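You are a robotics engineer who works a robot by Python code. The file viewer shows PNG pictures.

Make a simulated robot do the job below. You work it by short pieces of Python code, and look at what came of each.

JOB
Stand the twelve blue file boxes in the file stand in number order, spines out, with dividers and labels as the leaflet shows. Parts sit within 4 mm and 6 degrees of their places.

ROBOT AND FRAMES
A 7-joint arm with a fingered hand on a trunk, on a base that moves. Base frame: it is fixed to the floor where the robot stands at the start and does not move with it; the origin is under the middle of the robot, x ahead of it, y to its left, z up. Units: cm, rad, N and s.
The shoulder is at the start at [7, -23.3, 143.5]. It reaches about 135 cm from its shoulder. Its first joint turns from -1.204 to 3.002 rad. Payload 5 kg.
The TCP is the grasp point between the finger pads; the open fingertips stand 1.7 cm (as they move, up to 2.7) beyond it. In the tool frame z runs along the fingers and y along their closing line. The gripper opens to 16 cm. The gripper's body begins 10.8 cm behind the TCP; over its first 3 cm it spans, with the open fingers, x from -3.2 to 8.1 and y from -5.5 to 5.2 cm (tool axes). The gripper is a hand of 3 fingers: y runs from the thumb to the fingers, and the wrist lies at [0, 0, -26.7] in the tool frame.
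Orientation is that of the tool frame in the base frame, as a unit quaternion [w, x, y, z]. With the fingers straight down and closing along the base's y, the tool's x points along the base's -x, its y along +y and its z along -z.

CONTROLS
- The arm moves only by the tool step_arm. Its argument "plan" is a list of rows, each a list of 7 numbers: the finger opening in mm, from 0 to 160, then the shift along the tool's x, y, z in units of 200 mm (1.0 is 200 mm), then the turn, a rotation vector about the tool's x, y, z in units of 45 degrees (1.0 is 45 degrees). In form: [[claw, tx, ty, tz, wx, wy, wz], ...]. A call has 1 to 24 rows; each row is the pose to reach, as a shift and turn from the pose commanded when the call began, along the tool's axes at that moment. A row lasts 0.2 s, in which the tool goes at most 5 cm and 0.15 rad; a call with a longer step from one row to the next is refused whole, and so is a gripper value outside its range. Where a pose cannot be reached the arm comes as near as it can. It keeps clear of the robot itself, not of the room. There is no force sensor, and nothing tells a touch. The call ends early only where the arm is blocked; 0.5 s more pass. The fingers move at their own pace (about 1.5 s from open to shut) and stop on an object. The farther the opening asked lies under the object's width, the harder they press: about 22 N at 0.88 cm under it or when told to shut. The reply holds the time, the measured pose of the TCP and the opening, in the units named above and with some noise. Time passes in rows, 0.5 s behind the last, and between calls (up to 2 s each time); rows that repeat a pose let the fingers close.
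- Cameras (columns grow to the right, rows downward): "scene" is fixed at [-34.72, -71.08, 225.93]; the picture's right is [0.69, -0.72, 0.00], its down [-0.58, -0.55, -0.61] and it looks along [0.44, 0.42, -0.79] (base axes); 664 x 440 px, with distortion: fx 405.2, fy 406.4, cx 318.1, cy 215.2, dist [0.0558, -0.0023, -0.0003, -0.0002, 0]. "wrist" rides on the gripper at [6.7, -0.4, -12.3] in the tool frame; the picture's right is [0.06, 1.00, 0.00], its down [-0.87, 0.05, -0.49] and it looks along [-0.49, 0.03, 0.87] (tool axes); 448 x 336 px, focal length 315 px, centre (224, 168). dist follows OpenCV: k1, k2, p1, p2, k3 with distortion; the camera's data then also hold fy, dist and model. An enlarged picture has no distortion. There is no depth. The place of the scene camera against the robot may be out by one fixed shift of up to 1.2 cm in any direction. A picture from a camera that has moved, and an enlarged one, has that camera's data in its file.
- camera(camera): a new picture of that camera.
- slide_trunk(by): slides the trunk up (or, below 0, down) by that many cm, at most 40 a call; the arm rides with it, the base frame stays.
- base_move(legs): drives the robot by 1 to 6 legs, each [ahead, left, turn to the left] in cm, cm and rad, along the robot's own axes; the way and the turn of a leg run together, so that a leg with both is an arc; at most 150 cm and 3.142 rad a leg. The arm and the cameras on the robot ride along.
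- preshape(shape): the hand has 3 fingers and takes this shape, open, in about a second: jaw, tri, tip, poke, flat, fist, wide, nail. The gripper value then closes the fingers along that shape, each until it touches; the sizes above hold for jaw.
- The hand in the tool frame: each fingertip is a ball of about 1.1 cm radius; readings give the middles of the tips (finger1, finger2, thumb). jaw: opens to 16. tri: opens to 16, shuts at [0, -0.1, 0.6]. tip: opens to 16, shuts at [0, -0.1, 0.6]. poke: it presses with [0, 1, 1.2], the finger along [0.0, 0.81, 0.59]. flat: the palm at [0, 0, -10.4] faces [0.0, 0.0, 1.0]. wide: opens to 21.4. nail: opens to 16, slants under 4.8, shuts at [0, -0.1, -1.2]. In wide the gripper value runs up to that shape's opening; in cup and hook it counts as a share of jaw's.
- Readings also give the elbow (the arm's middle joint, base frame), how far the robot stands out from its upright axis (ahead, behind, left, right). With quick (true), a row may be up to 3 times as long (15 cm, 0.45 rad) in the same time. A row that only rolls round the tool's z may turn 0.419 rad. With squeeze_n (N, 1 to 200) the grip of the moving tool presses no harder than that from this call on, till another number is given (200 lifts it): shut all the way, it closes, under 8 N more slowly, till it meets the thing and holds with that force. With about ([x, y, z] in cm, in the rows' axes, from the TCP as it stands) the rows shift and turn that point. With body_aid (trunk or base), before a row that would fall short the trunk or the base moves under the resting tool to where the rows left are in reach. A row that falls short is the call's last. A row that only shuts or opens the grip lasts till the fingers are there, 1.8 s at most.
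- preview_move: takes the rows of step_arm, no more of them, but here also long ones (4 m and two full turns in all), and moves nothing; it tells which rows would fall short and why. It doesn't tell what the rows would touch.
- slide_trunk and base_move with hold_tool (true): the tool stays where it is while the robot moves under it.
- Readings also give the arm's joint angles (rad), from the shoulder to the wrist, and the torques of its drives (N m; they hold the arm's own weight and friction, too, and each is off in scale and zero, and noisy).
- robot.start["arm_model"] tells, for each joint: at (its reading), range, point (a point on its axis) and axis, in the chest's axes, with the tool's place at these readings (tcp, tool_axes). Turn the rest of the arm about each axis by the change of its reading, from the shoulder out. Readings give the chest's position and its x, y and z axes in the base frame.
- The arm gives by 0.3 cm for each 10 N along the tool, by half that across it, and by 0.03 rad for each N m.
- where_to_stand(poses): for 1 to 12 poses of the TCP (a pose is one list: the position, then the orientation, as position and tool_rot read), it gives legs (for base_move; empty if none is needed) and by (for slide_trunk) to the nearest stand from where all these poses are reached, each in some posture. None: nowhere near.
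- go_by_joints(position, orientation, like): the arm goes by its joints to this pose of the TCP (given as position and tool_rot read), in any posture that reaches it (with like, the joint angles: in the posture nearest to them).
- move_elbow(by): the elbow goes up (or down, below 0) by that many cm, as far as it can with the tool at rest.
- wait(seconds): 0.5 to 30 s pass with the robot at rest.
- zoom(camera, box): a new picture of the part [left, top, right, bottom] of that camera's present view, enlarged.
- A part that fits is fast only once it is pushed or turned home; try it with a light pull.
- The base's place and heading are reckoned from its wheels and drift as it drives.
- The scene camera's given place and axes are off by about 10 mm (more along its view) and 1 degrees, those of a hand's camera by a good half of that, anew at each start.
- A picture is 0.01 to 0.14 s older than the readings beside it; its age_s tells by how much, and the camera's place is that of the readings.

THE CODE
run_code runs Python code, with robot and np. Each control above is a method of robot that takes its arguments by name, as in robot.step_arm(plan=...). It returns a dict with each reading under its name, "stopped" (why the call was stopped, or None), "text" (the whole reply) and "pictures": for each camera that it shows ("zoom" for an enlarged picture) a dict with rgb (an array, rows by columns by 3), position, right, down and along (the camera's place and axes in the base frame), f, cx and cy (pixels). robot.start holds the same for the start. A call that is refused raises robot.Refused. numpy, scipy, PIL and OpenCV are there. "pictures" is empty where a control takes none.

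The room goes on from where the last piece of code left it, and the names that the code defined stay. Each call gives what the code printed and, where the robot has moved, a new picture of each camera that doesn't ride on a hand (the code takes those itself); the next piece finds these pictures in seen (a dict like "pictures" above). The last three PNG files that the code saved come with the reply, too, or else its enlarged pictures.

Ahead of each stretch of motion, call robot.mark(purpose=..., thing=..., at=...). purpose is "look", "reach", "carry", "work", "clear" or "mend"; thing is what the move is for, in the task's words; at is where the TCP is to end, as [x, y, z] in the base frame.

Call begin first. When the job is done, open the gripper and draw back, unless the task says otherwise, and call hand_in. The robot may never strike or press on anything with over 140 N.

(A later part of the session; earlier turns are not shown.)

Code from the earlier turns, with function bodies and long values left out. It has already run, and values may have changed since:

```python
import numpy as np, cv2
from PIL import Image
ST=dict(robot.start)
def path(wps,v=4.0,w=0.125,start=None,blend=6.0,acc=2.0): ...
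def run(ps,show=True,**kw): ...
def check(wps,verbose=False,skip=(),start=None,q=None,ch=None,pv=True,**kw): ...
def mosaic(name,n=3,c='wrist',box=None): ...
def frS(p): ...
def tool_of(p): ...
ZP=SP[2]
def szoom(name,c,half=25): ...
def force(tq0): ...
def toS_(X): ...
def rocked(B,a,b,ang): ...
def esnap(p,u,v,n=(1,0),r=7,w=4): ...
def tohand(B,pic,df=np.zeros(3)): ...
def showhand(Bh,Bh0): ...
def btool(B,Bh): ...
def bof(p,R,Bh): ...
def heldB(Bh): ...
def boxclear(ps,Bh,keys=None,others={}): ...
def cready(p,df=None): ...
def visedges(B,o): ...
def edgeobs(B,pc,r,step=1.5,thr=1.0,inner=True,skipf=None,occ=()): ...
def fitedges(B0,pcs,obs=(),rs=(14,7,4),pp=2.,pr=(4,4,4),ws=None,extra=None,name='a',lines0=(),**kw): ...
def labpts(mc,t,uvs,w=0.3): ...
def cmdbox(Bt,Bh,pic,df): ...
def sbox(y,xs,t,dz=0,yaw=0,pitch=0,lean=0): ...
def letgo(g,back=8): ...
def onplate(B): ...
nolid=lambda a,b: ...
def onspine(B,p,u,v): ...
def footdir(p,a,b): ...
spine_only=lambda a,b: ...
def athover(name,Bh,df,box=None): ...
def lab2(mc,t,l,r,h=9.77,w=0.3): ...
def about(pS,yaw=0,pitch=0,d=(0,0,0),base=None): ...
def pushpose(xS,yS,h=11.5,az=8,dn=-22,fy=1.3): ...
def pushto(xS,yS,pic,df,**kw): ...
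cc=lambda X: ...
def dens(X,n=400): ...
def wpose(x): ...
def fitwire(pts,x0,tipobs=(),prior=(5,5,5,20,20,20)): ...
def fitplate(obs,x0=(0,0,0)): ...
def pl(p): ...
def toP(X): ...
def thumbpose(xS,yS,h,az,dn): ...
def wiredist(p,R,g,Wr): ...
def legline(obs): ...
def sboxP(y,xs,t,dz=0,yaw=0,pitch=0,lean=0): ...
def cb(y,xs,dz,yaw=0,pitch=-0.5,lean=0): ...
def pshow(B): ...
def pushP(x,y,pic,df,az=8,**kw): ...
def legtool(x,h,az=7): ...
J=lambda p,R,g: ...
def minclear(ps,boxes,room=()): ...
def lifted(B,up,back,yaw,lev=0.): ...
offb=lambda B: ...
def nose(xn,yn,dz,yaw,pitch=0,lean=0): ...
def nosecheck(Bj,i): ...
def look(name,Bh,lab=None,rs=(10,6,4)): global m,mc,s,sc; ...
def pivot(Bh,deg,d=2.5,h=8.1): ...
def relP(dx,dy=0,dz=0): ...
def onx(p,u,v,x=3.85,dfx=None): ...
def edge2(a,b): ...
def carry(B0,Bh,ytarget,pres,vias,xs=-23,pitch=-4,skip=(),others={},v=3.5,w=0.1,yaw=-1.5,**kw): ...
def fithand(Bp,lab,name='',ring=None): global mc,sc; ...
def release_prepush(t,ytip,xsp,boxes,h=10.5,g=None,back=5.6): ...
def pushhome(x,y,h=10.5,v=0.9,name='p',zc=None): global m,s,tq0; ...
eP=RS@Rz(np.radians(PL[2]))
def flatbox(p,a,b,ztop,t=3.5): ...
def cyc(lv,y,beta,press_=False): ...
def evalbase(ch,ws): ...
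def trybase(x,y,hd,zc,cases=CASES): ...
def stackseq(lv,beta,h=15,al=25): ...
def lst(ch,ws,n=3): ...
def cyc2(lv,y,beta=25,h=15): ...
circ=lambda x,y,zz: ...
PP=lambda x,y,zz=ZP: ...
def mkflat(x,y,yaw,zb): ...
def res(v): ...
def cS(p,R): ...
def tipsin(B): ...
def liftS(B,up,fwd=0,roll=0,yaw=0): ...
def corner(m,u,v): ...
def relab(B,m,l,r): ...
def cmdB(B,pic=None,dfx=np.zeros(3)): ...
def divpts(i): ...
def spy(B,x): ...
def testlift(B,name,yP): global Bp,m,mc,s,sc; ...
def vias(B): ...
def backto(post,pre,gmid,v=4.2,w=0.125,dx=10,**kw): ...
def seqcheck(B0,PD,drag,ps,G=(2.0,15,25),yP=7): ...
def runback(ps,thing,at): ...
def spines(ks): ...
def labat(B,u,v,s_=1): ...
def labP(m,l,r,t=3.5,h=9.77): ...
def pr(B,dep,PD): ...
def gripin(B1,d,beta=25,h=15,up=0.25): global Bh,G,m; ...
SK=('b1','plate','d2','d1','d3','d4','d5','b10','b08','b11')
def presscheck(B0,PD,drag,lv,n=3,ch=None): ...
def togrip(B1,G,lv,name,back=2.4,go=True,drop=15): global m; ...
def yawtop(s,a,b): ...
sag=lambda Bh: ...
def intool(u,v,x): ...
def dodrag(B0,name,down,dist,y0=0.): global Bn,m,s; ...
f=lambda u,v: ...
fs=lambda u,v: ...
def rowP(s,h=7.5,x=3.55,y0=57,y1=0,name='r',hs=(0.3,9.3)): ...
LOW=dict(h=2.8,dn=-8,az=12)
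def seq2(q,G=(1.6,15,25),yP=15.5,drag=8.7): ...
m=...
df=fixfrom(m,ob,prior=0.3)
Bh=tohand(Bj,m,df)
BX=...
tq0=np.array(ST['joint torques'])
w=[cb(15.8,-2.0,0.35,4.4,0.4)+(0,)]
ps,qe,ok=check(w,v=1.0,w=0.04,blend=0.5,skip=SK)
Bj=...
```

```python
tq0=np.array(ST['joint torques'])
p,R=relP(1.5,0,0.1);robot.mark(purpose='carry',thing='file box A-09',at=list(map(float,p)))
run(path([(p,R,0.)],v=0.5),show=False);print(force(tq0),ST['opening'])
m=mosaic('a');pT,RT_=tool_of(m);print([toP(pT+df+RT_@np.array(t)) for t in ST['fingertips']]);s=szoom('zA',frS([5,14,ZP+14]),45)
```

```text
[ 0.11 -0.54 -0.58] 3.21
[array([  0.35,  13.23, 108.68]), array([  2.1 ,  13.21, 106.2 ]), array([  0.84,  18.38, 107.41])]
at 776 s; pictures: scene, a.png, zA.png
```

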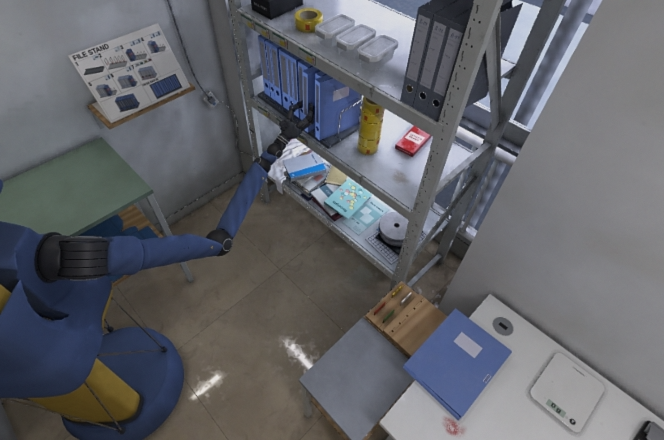

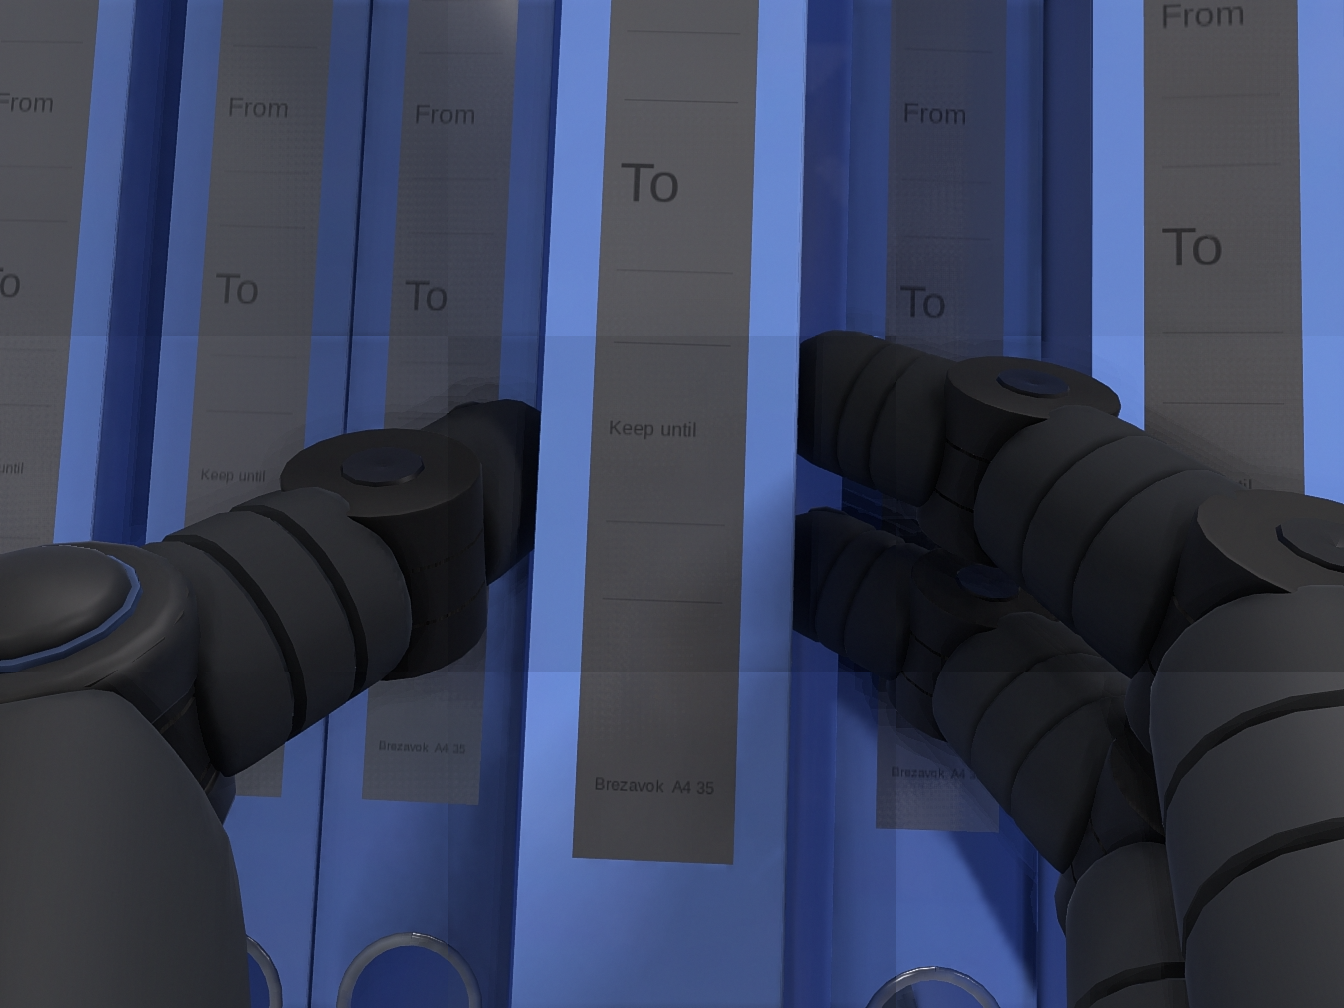

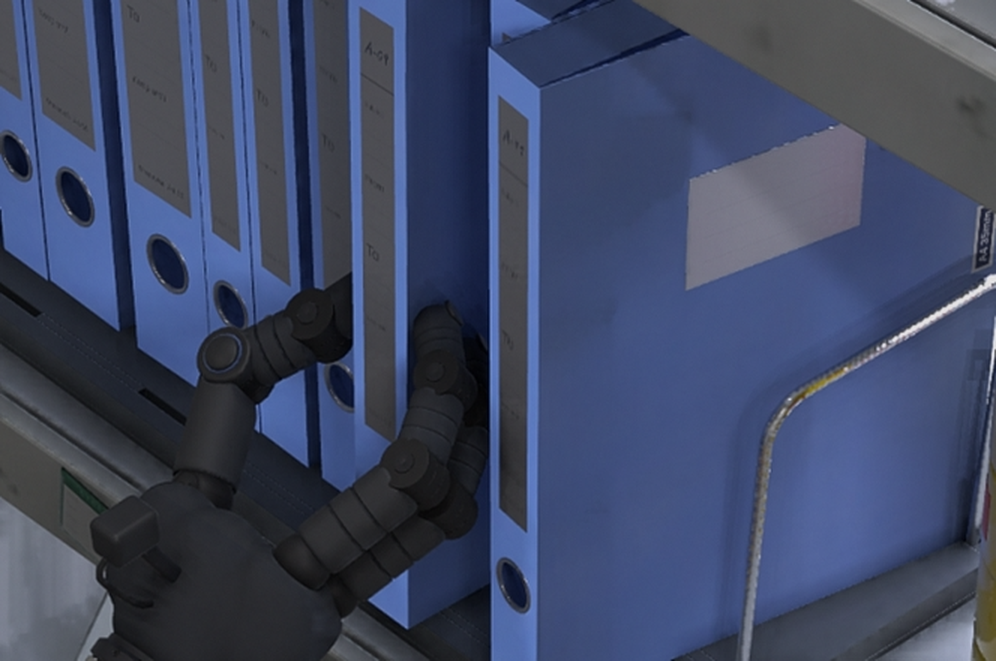

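```python
print('A09',labP(m,(573,857),(733,864)))
p,R=relP(0,0,-0.05);run([(p,R,39.)],show=False)
p2,R=relP(-1.15,0,0);run(path([(p2,R,39.)],v=0.6),show=False)
run([(p2,R,0.)],show=False);print(ST['opening'])
tq0=np.array(ST['joint torques'])
p,R=relP(1.3,0,0);robot.mark(purpose='carry',thing='file box A-09',at=list(map(float,p)))
if ST['opening']>2.9:
    run(path([(p,R,0.)],v=0.45),show=False);print(force(tq0),ST['opening'])
m=mosaic('a');pT,RT_=tool_of(m);print([toP(pT+df+RT_@np.array(t)) for t in ST['fingertips']]);s=szoom('zA',frS([5,14,ZP+14]),45)
```

```text
A09 (array([-0.51, 15.78,  0.41]), array([ 0.4,  0.2, -0.4,  0.1,  2.7]))
3.03
[-0.84  0.68 -2.33] 3.06
[array([  0.71,  13.02, 108.67]), array([  2.37,  13.  , 106.28]), array([  1.14,  18.15, 107.6 ])]
at 780 s; pictures: scene, a.png, zA.png
```

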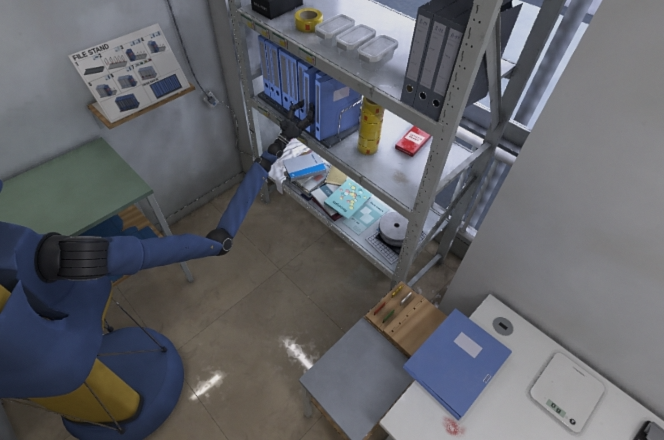

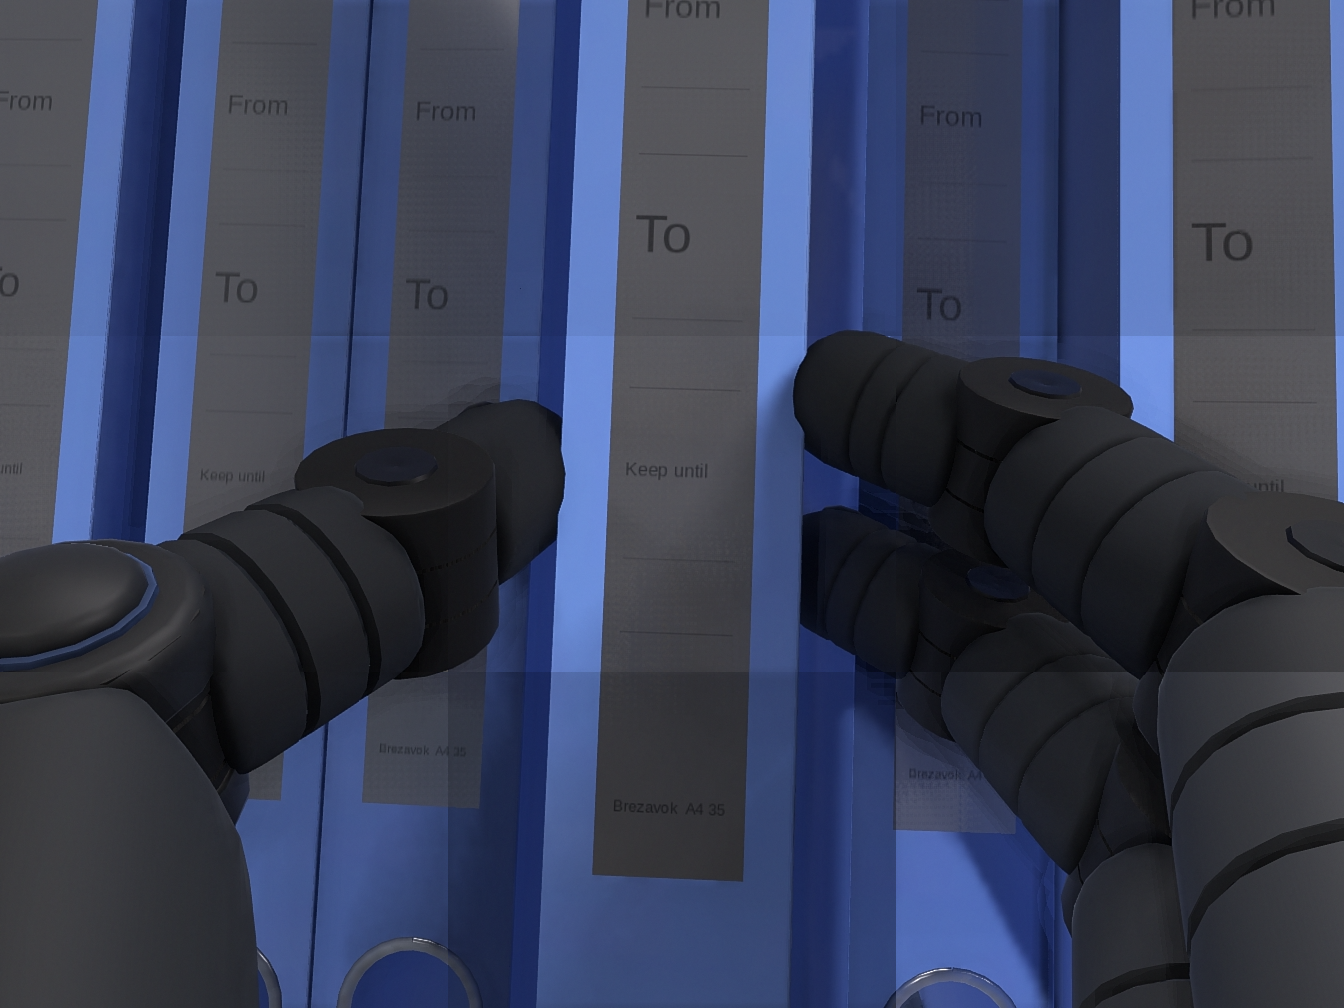

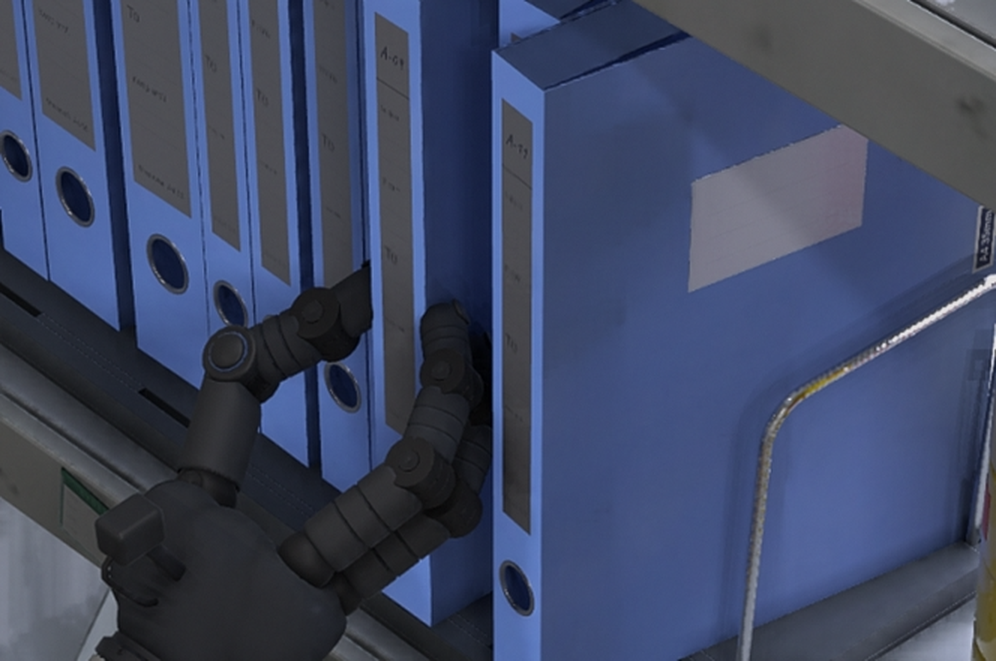

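```python
print('A09',labP(m,(593,874),(743,881)),'A08',labP(m,(363,802),(479,808)),'A10',labP(m,(893,829),(1015,833)))
BX={6:sboxP(28.,3.6,3.5),7:sboxP(23.45,3.6,3.5),8:sboxP(19.9,3.6,3.5),9:sboxP(15.6,0.65,3.5),10:sboxP(10.9,3.1,3.5),11:sboxP(7.7,0.2,3.5,yaw=-5)}
g=39
w2=pushP(-0.7,15.65,m,df,**LOW)
ps,qe,ok=check([relP(-4.4,0.2,0.3)+(g,),w2+(4,)],start=relP(-0.15),v=2.0,w=0.08,blend=0.5,skip=SK)
c=minclear([(p+df,R,g_) for p,R,g_ in ps[2:]],BX,('mid','plate'))
robot.mark(purpose='clear',thing='file box A-09',at=list(map(float,w2[0])))
if c>0.25:
    p,R=relP(-0.15);run([(p,R,float(g))],show=False)
    ps=path([relP(-4.25,0.2,0.3)+(g,),w2+(4,)],v=2.0,w=0.08,blend=0.5)
    run(ps);m=mosaic('a');s=szoom('zA',frS([5,14,ZP+6]),36)
    pT,RT_=tool_of(m);print([toP(pT+df+RT_@np.array(t)) for t in ST['fingertips']])
```

```text
A09 (array([ 0.57, 15.61,  0.04]), array([ 0. ,  0.1, -0. , -0.1,  0.2])) A08 (array([ 4.26, 20.2 , -0.05]), array([-0.1,  0.4,  0.1, -0.4, -0.3])) A10 (array([ 4.29, 10.52, -0.09]), array([-0.1, -0.7,  0.1,  0.7, -0.6]))
rows 11 min self 15.3 margin 0.95 err 0.000 clr 8 mid 14 qend [ 0.44  0.59  0.22  1.38  0.17 -0.34  1.91]
{6: (8.3, 0, 18), 7: (5.5, 0, 16), 8: (4.6, 7, 8), 9: (0.7, 0, 8), 10: (3.2, 0, 8), 11: (2.3, 0, 10), 'mid': (2.6, 8, 10), 'plate': (1.9, 8, 8)}
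t 783.7 pos [78.64 40.31 95.77] err [ 0.05 -0.16 -0.08] [-0.03 -0.   -0.03] open 0.41 elbow [5.99, 21.49, 74.92] q [ 0.43  0.6   0.22  1.41  0.18 -0.35  1.91]
[array([-2.06, 15.61, 97.58]), array([-1.68, 15.66, 94.68]), array([-2.66, 18.1 , 96.06])]
at 784 s; pictures: scene, a.png, zA.png
```

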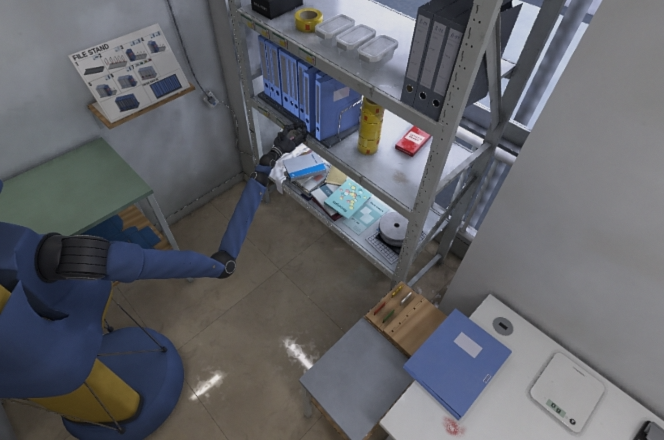

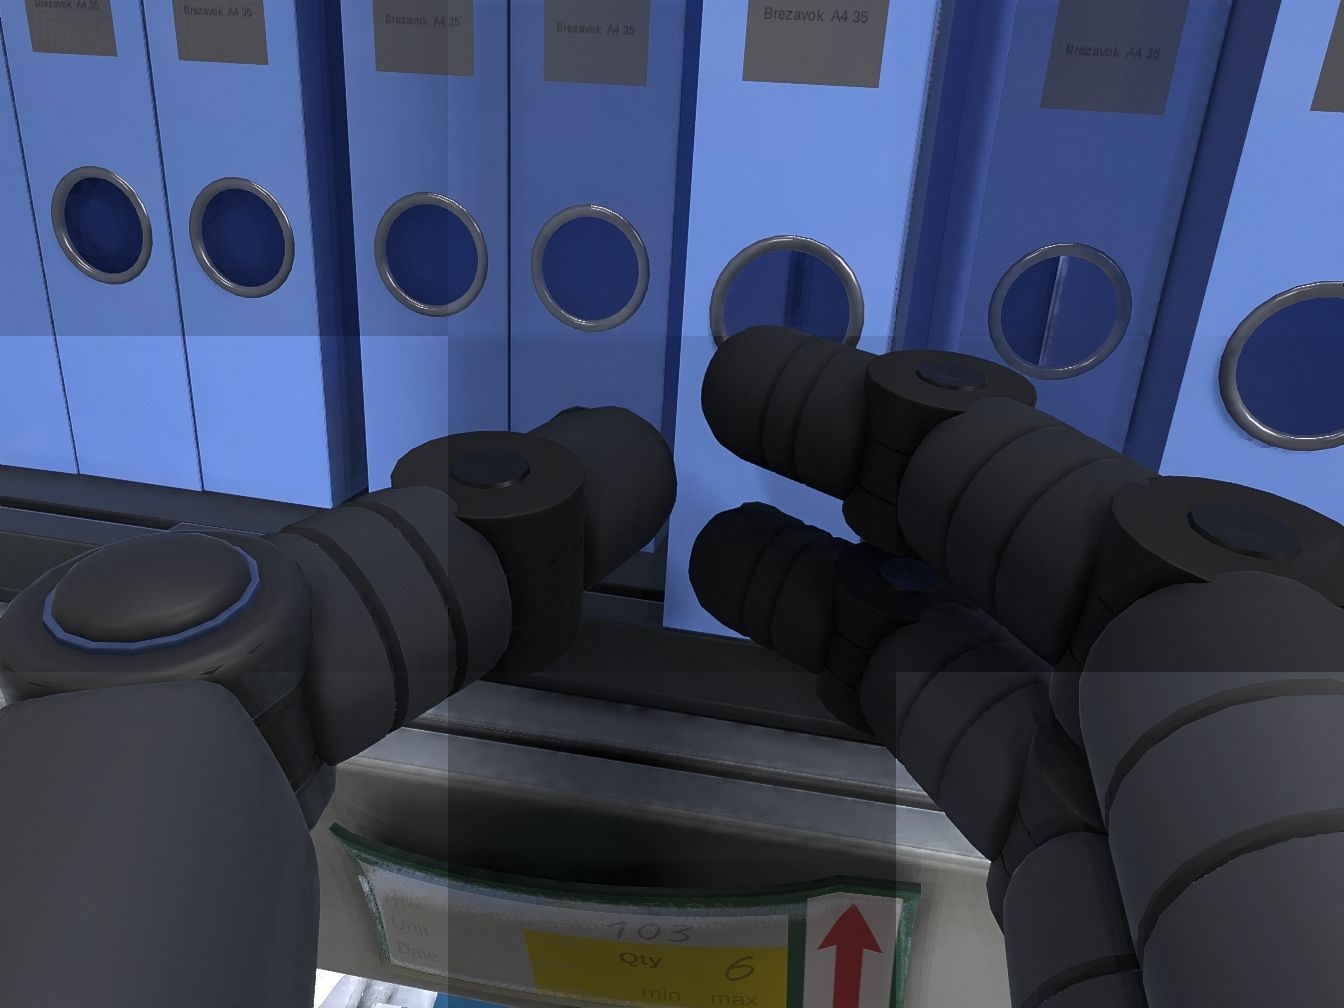

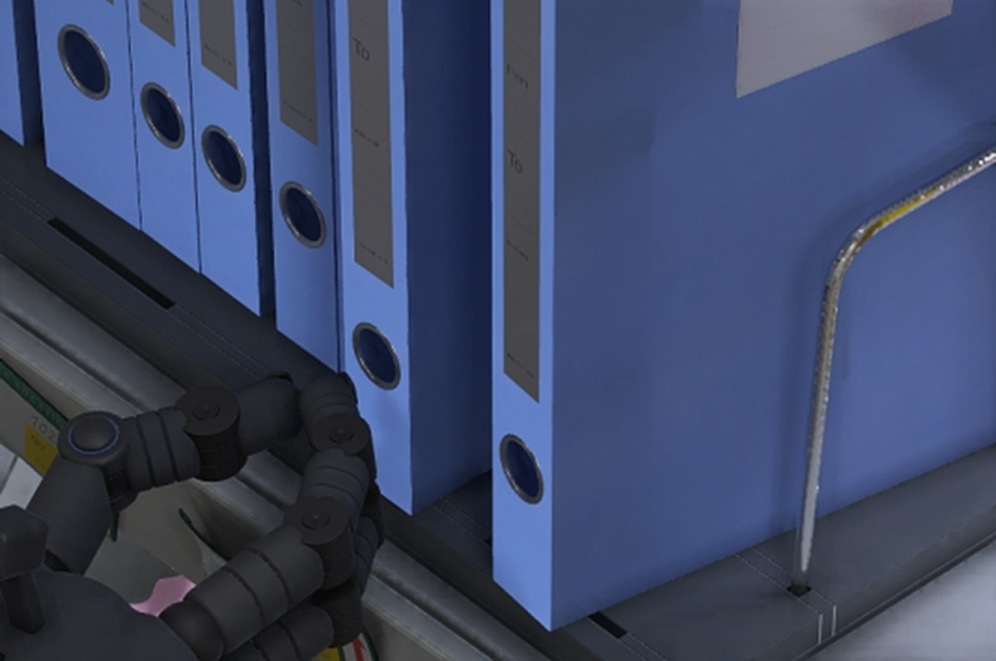

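```python
print(labP(m,(743,80),(879,87)),labP(m,(544,80),(646,86)),labP(m,(1041,107),(1163,114)))
tq0=np.array(ST['joint torques'])
p,R=relP(3.4,0.0,0.05);robot.mark(purpose='work',thing='file box A-09',at=list(map(float,p+eP[:,0])))
run(path([(p,R,4.)],v=0.8),show=False);print(force(tq0),ST['fingertips'])
m=mosaic('a');s=szoom('zA',frS([5,14,ZP+6]),36)
pT,RT_=tool_of(m);print([toP(pT+df+RT_@np.array(t)) for t in ST['fingertips']])
Image.fromarray(rowP(s,y0=42,y1=0)).resize((1260,405),Image.BICUBIC).save('r.png')
```

```text
(array([ 0.5 , 15.84,  0.16]), array([-0. , -0.5,  0. ,  0.6,  1. ])) (array([ 4.05, 20.32,  0.13]), array([-0.1,  0.2,  0.1, -0.1,  0.9])) (array([ 3.9 , 10.77,  0.19]), array([-0. , -0.3,  0. ,  0.4,  1.3]))
[0.95 0.65 0.8 ] [[1.52, 1.23, 0.74], [-1.52, 1.16, 0.59], [-0.01, -1.45, 0.53]]
[array([ 1.43, 16.  , 97.77]), array([ 1.69, 16.14, 94.74]), array([ 0.87, 18.63, 96.24])]
at 785 s; pictures: scene, a.png, zA.png, r.png
```

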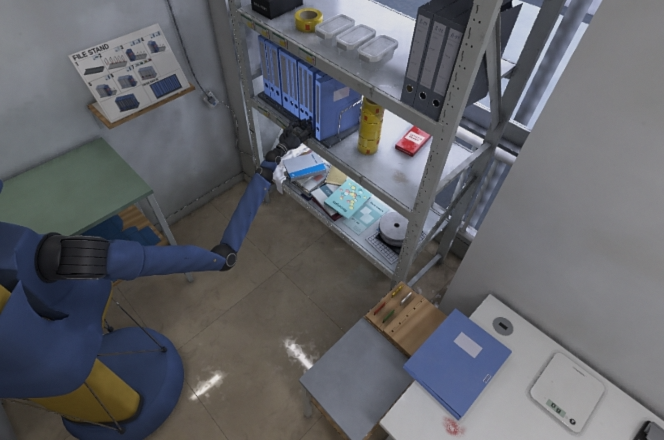

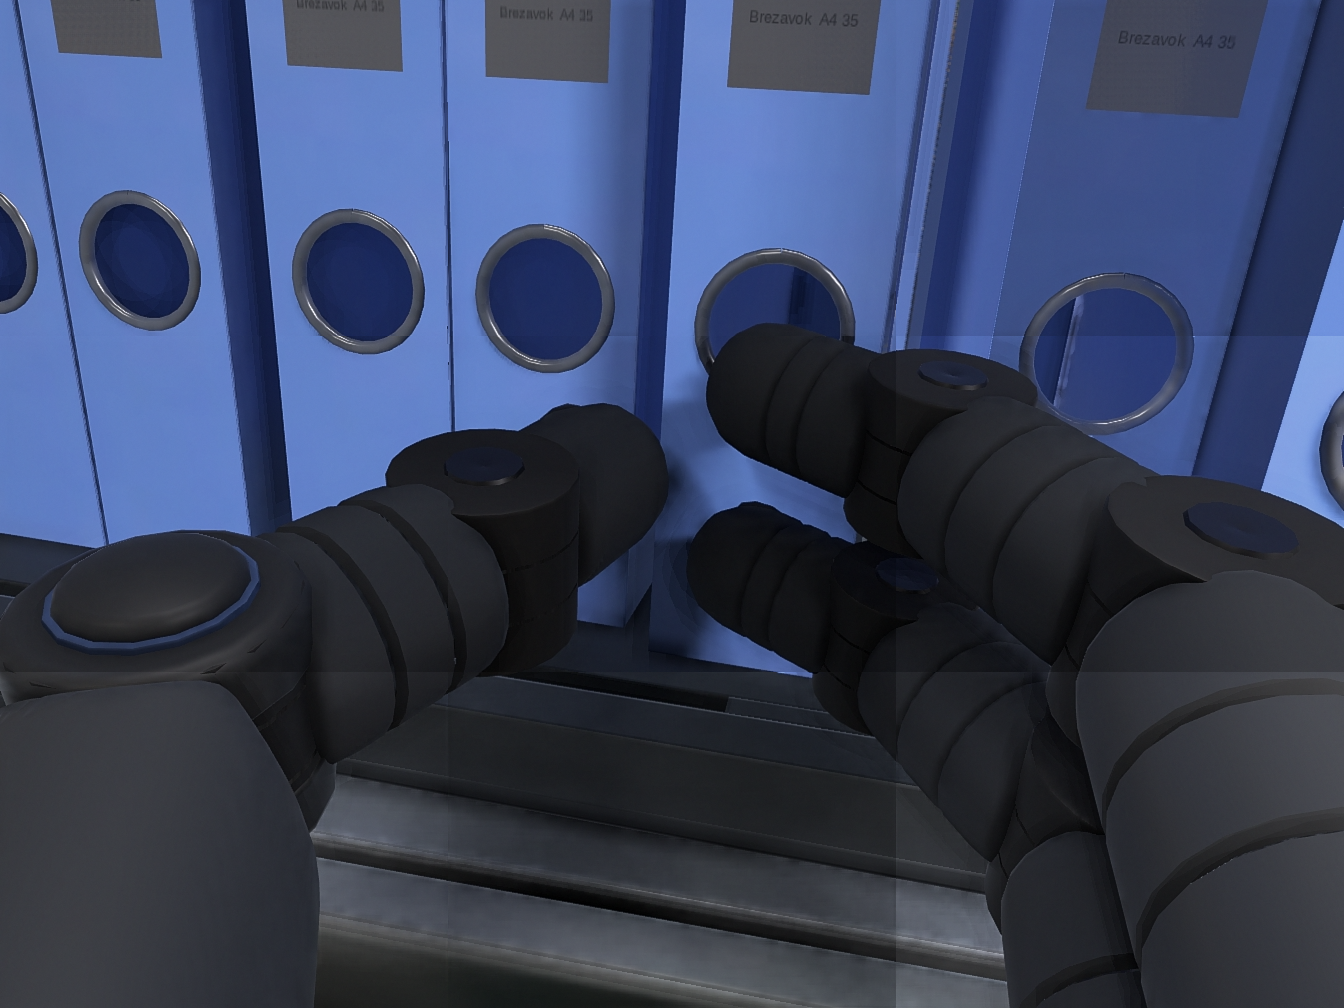

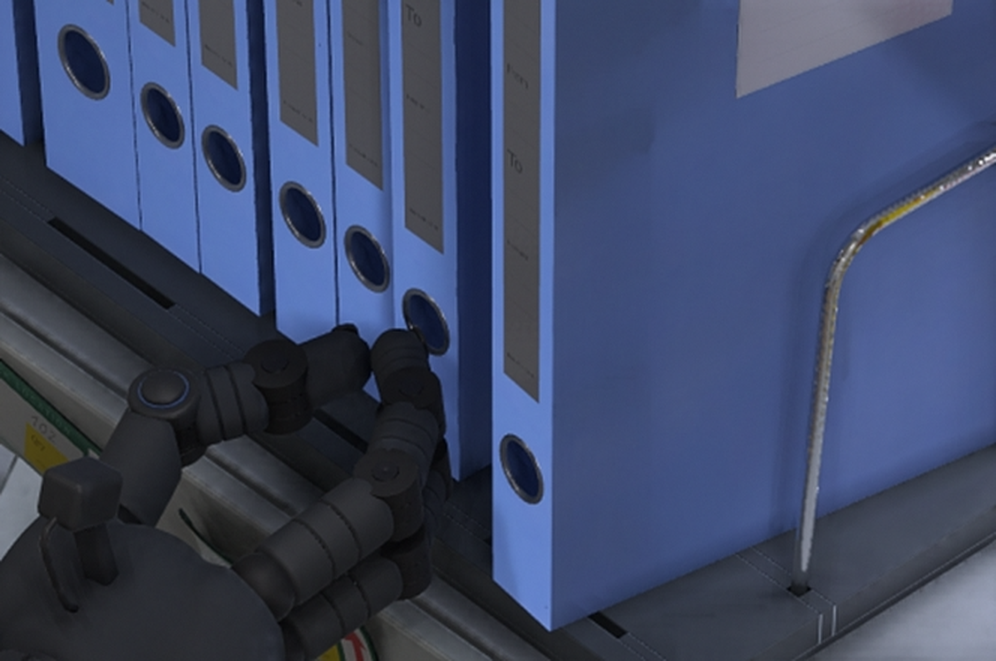

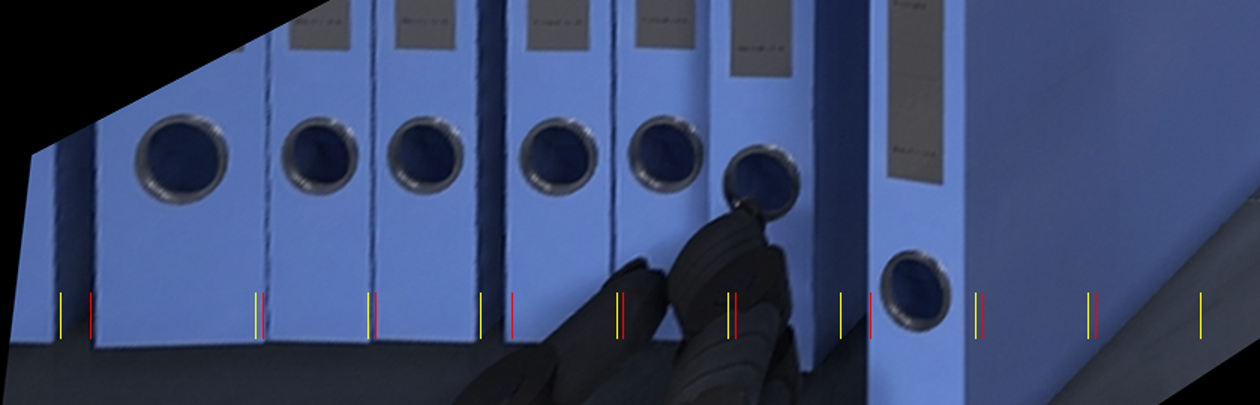

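```python
p,R=relP(1.05,-0.35,0.0)
run(path([(p,R,4.)],v=0.5),show=False);print(force(tq0),ST['fingertips'])
m=mosaic('a');s=szoom('zA',frS([5,14,ZP+6]),36)
pT,RT_=tool_of(m);print([toP(pT+df+RT_@np.array(t)) for t in ST['fingertips']])
Image.fromarray(rowP(s,y0=42,y1=0)).resize((1260,405),Image.BICUBIC).save('r.png')
```

```text
[9.97 2.32 3.46] [[1.52, 1.23, 0.74], [-1.59, 1.16, 0.59], [-0.01, -1.45, 0.53]]
[array([ 2.45, 15.41, 97.7 ]), array([ 2.71, 15.55, 94.6 ]), array([ 1.89, 18.04, 96.17])]
at 787 s; pictures: scene, a.png, zA.png, r.png
```

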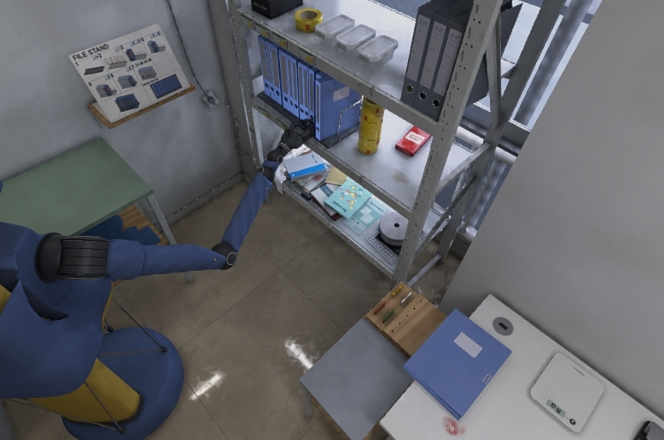

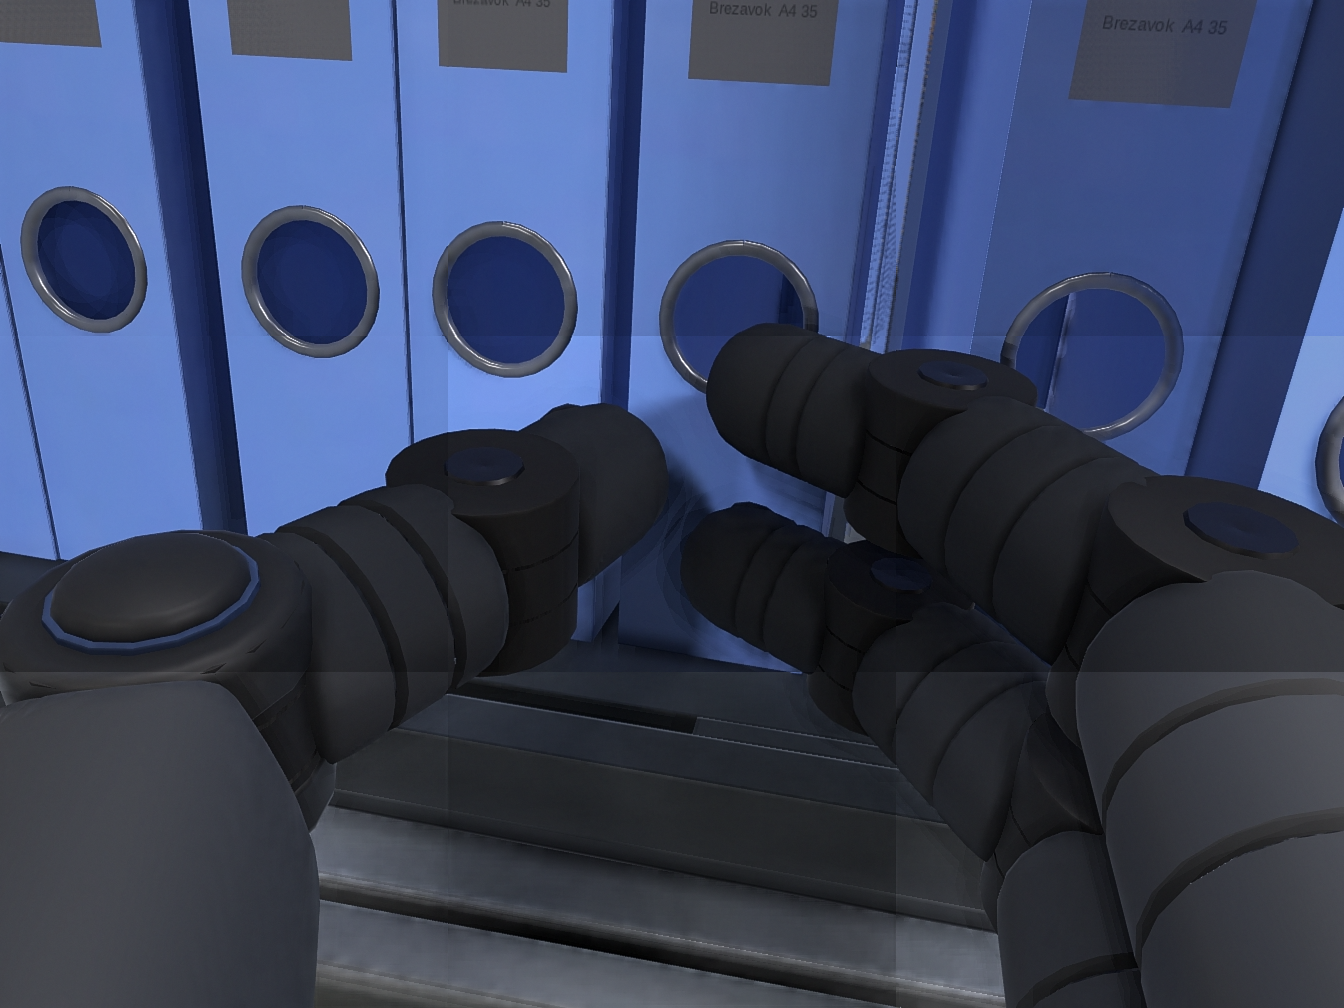

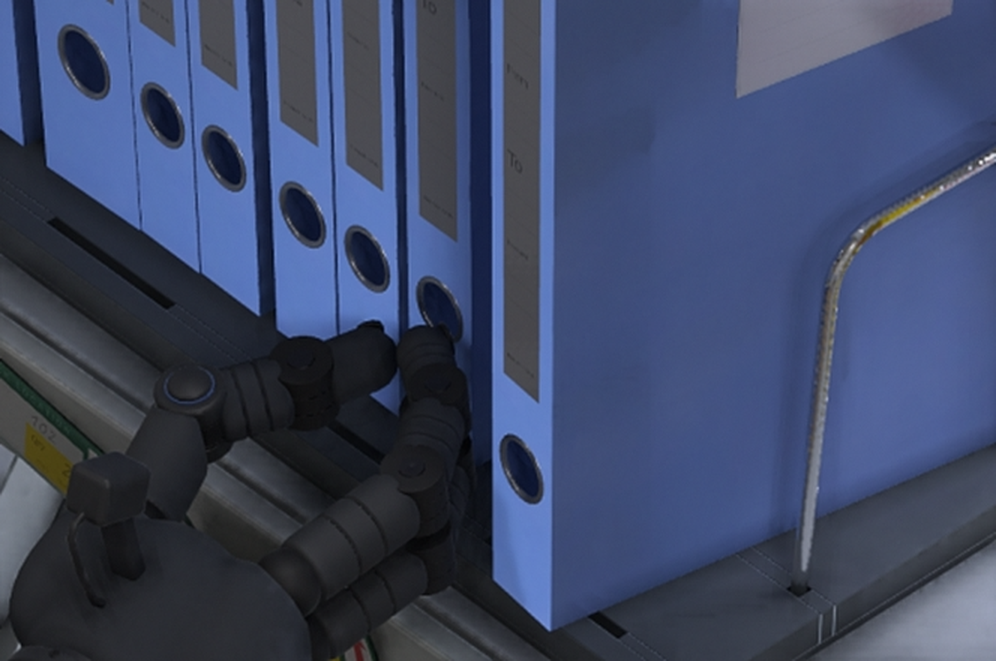

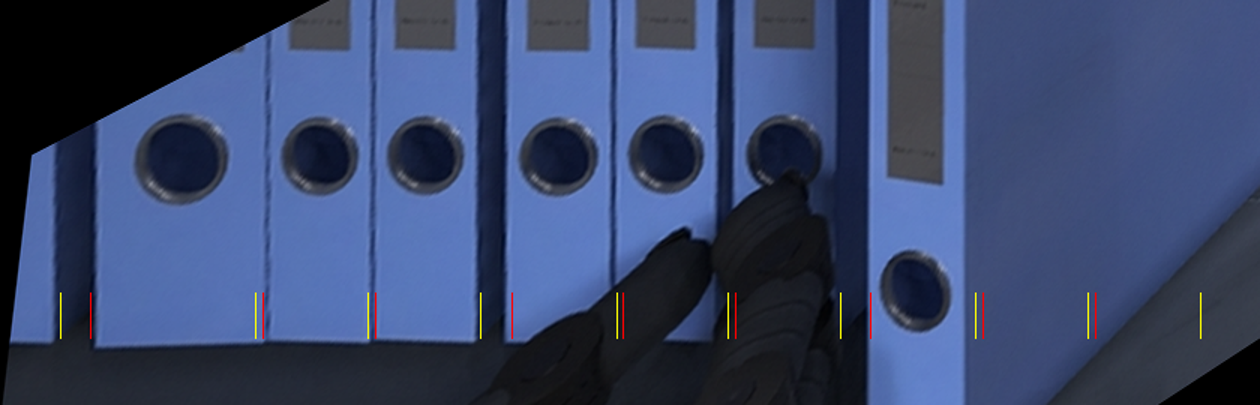

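```python
BX={6:sboxP(28.,3.7,3.5),7:sboxP(23.45,3.7,3.5),8:sboxP(19.9,3.7,3.5),9:sboxP(15.85,3.7,3.5),10:sboxP(10.5,3.6,3.5),11:sboxP(7.5,0.2,3.5,yaw=-5)}
w=[relP(-1.3,0,0.1)+(4,),relP(-1.3,7.9,0.1)+(4,),relP(-0.5,7.9,0.1)+(4,)]
ps,qe,ok=check(w,v=2.0,blend=0.3,skip=SK)
minclear([(p+df,R,g_) for p,R,g_ in ps[1:-1]],BX,('mid','plate'))
w2=[relP(-0.08,7.9,0.1)+(4,),relP(-0.08,7.35,0.1)+(4,)]
ps2=path(w2,v=0.3,blend=0.05,start=ps[-1][:2])
robot.mark(purpose='reach',thing='file box A-07',at=list(map(float,w[-1][0])))
if ok:
    run(ps,show=False);robot.mark(purpose='work',thing='file box A-07',at=list(map(float,w2[-1][0])));run(ps2,show=False)
    print(force(tq0),ST['fingertips'])
    m=mosaic('a');s=szoom('zA',frS([5,14,ZP+6]),36)
    pT,RT_=tool_of(m);print([toP(pT+df+RT_@np.array(t)) for t in ST['fingertips']])
    Image.fromarray(rowP(s,y0=42,y1=0)).resize((1260,405),Image.BICUBIC).save('r.png')
```

```text
rows 8 min self 15.4 margin 0.94 err 0.000 clr 9 mid 14 qend [ 0.61  0.54  0.13  1.2   0.22 -0.27  1.85]
every row is in reach
{6: (1.5, 5, 16), 7: (0.7, 5, 8), 8: (1.1, 2, 8), 9: (1.1, 0, 8), 10: (2.2, 0, 10), 11: (2.2, 0, 11), 'mid': (2.0, 0, 12), 'plate': (1.0, 5, 11)}
[11.18  4.57  2.29] [[1.52, 1.23, 0.74], [-1.57, 1.05, 0.56], [-0.01, -1.45, 0.53]]
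[array([ 2.31, 22.87, 97.83]), array([ 2.53, 23.11, 94.74]), array([ 1.76, 25.5 , 96.29])]
at 791 s; pictures: scene, a.png, zA.png, r.png
```

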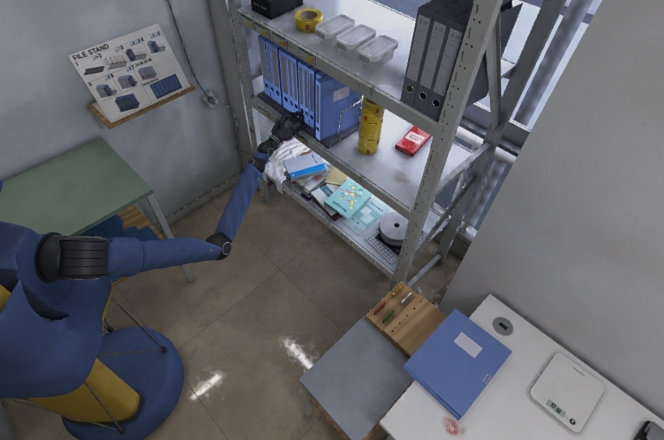

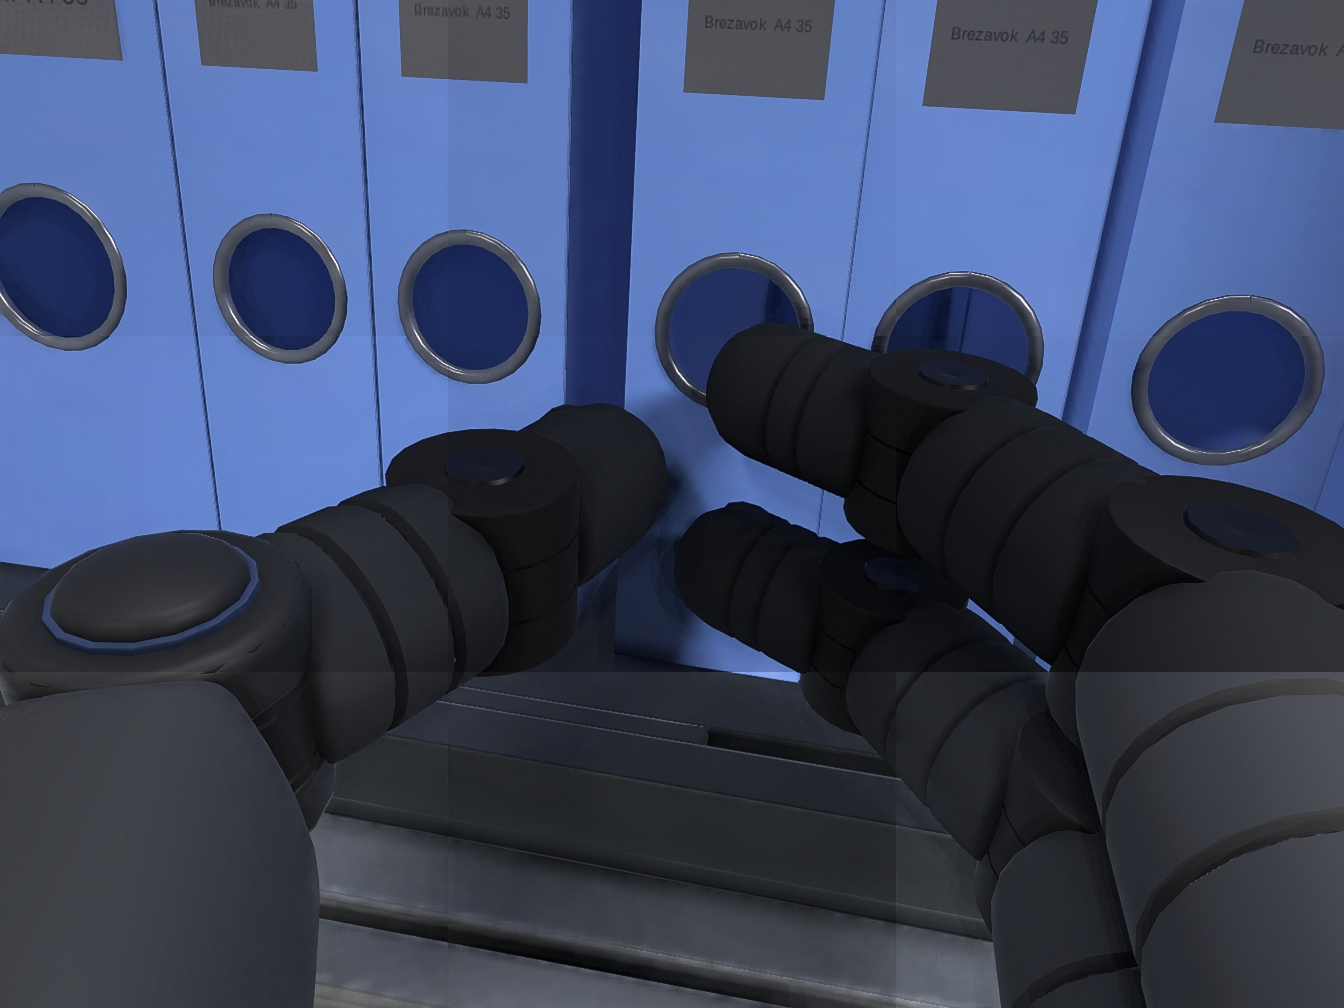

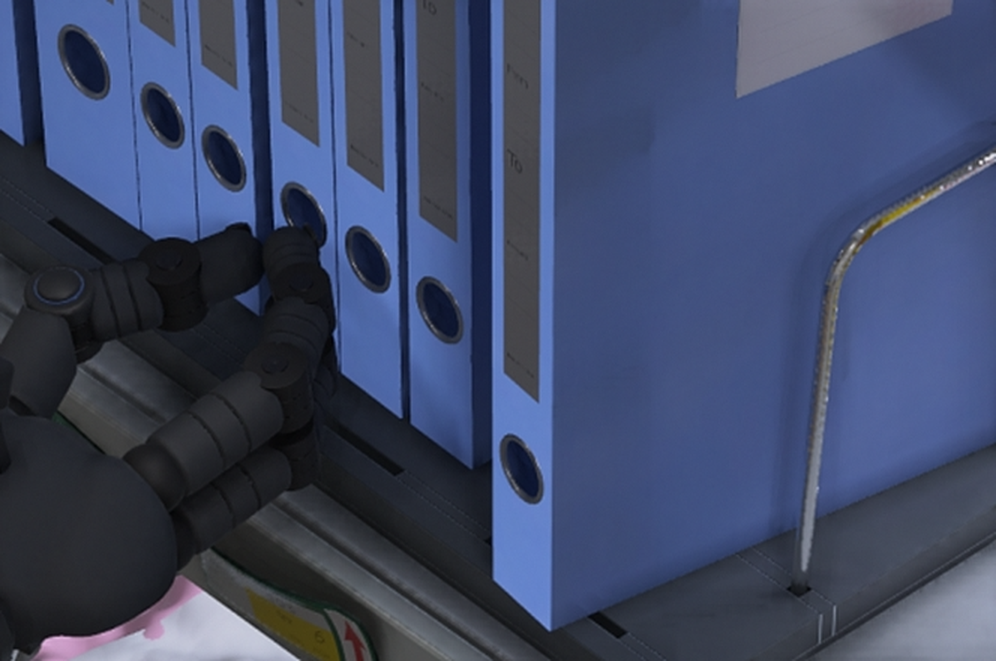

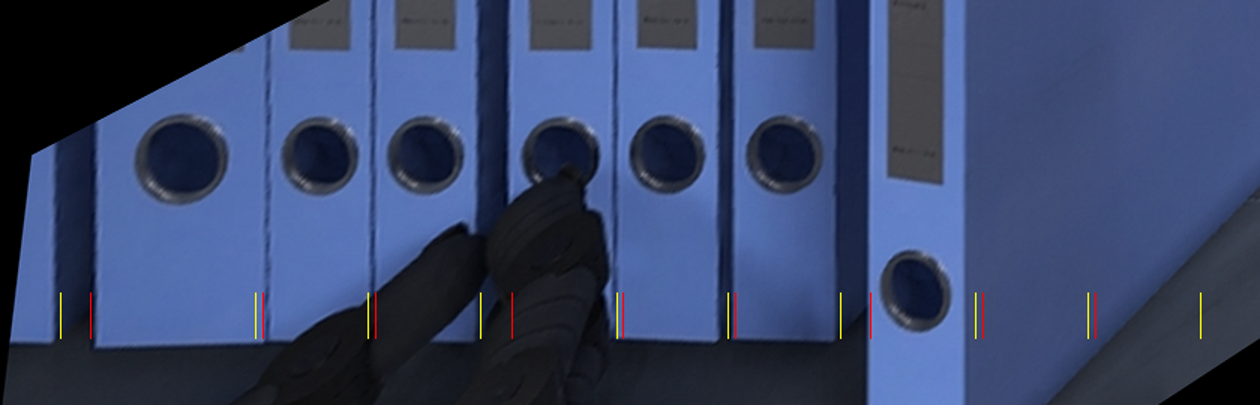

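```python
p,R=relP(0,-0.3,0)
run(path([(p,R,4.)],v=0.25),show=False);print(force(tq0),ST['fingertips'])
s=szoom('zA',frS([5,14,ZP+6]),36)
Image.fromarray(rowP(s,y0=42,y1=0)).resize((1260,405),Image.BICUBIC).save('r.png')
```

```text
[11.68  5.06  3.37] [[1.52, 1.23, 0.74], [-1.46, 1.14, 0.61], [-0.01, -1.45, 0.53]]
at 792 s; pictures: scene, zA.png, r.png
```

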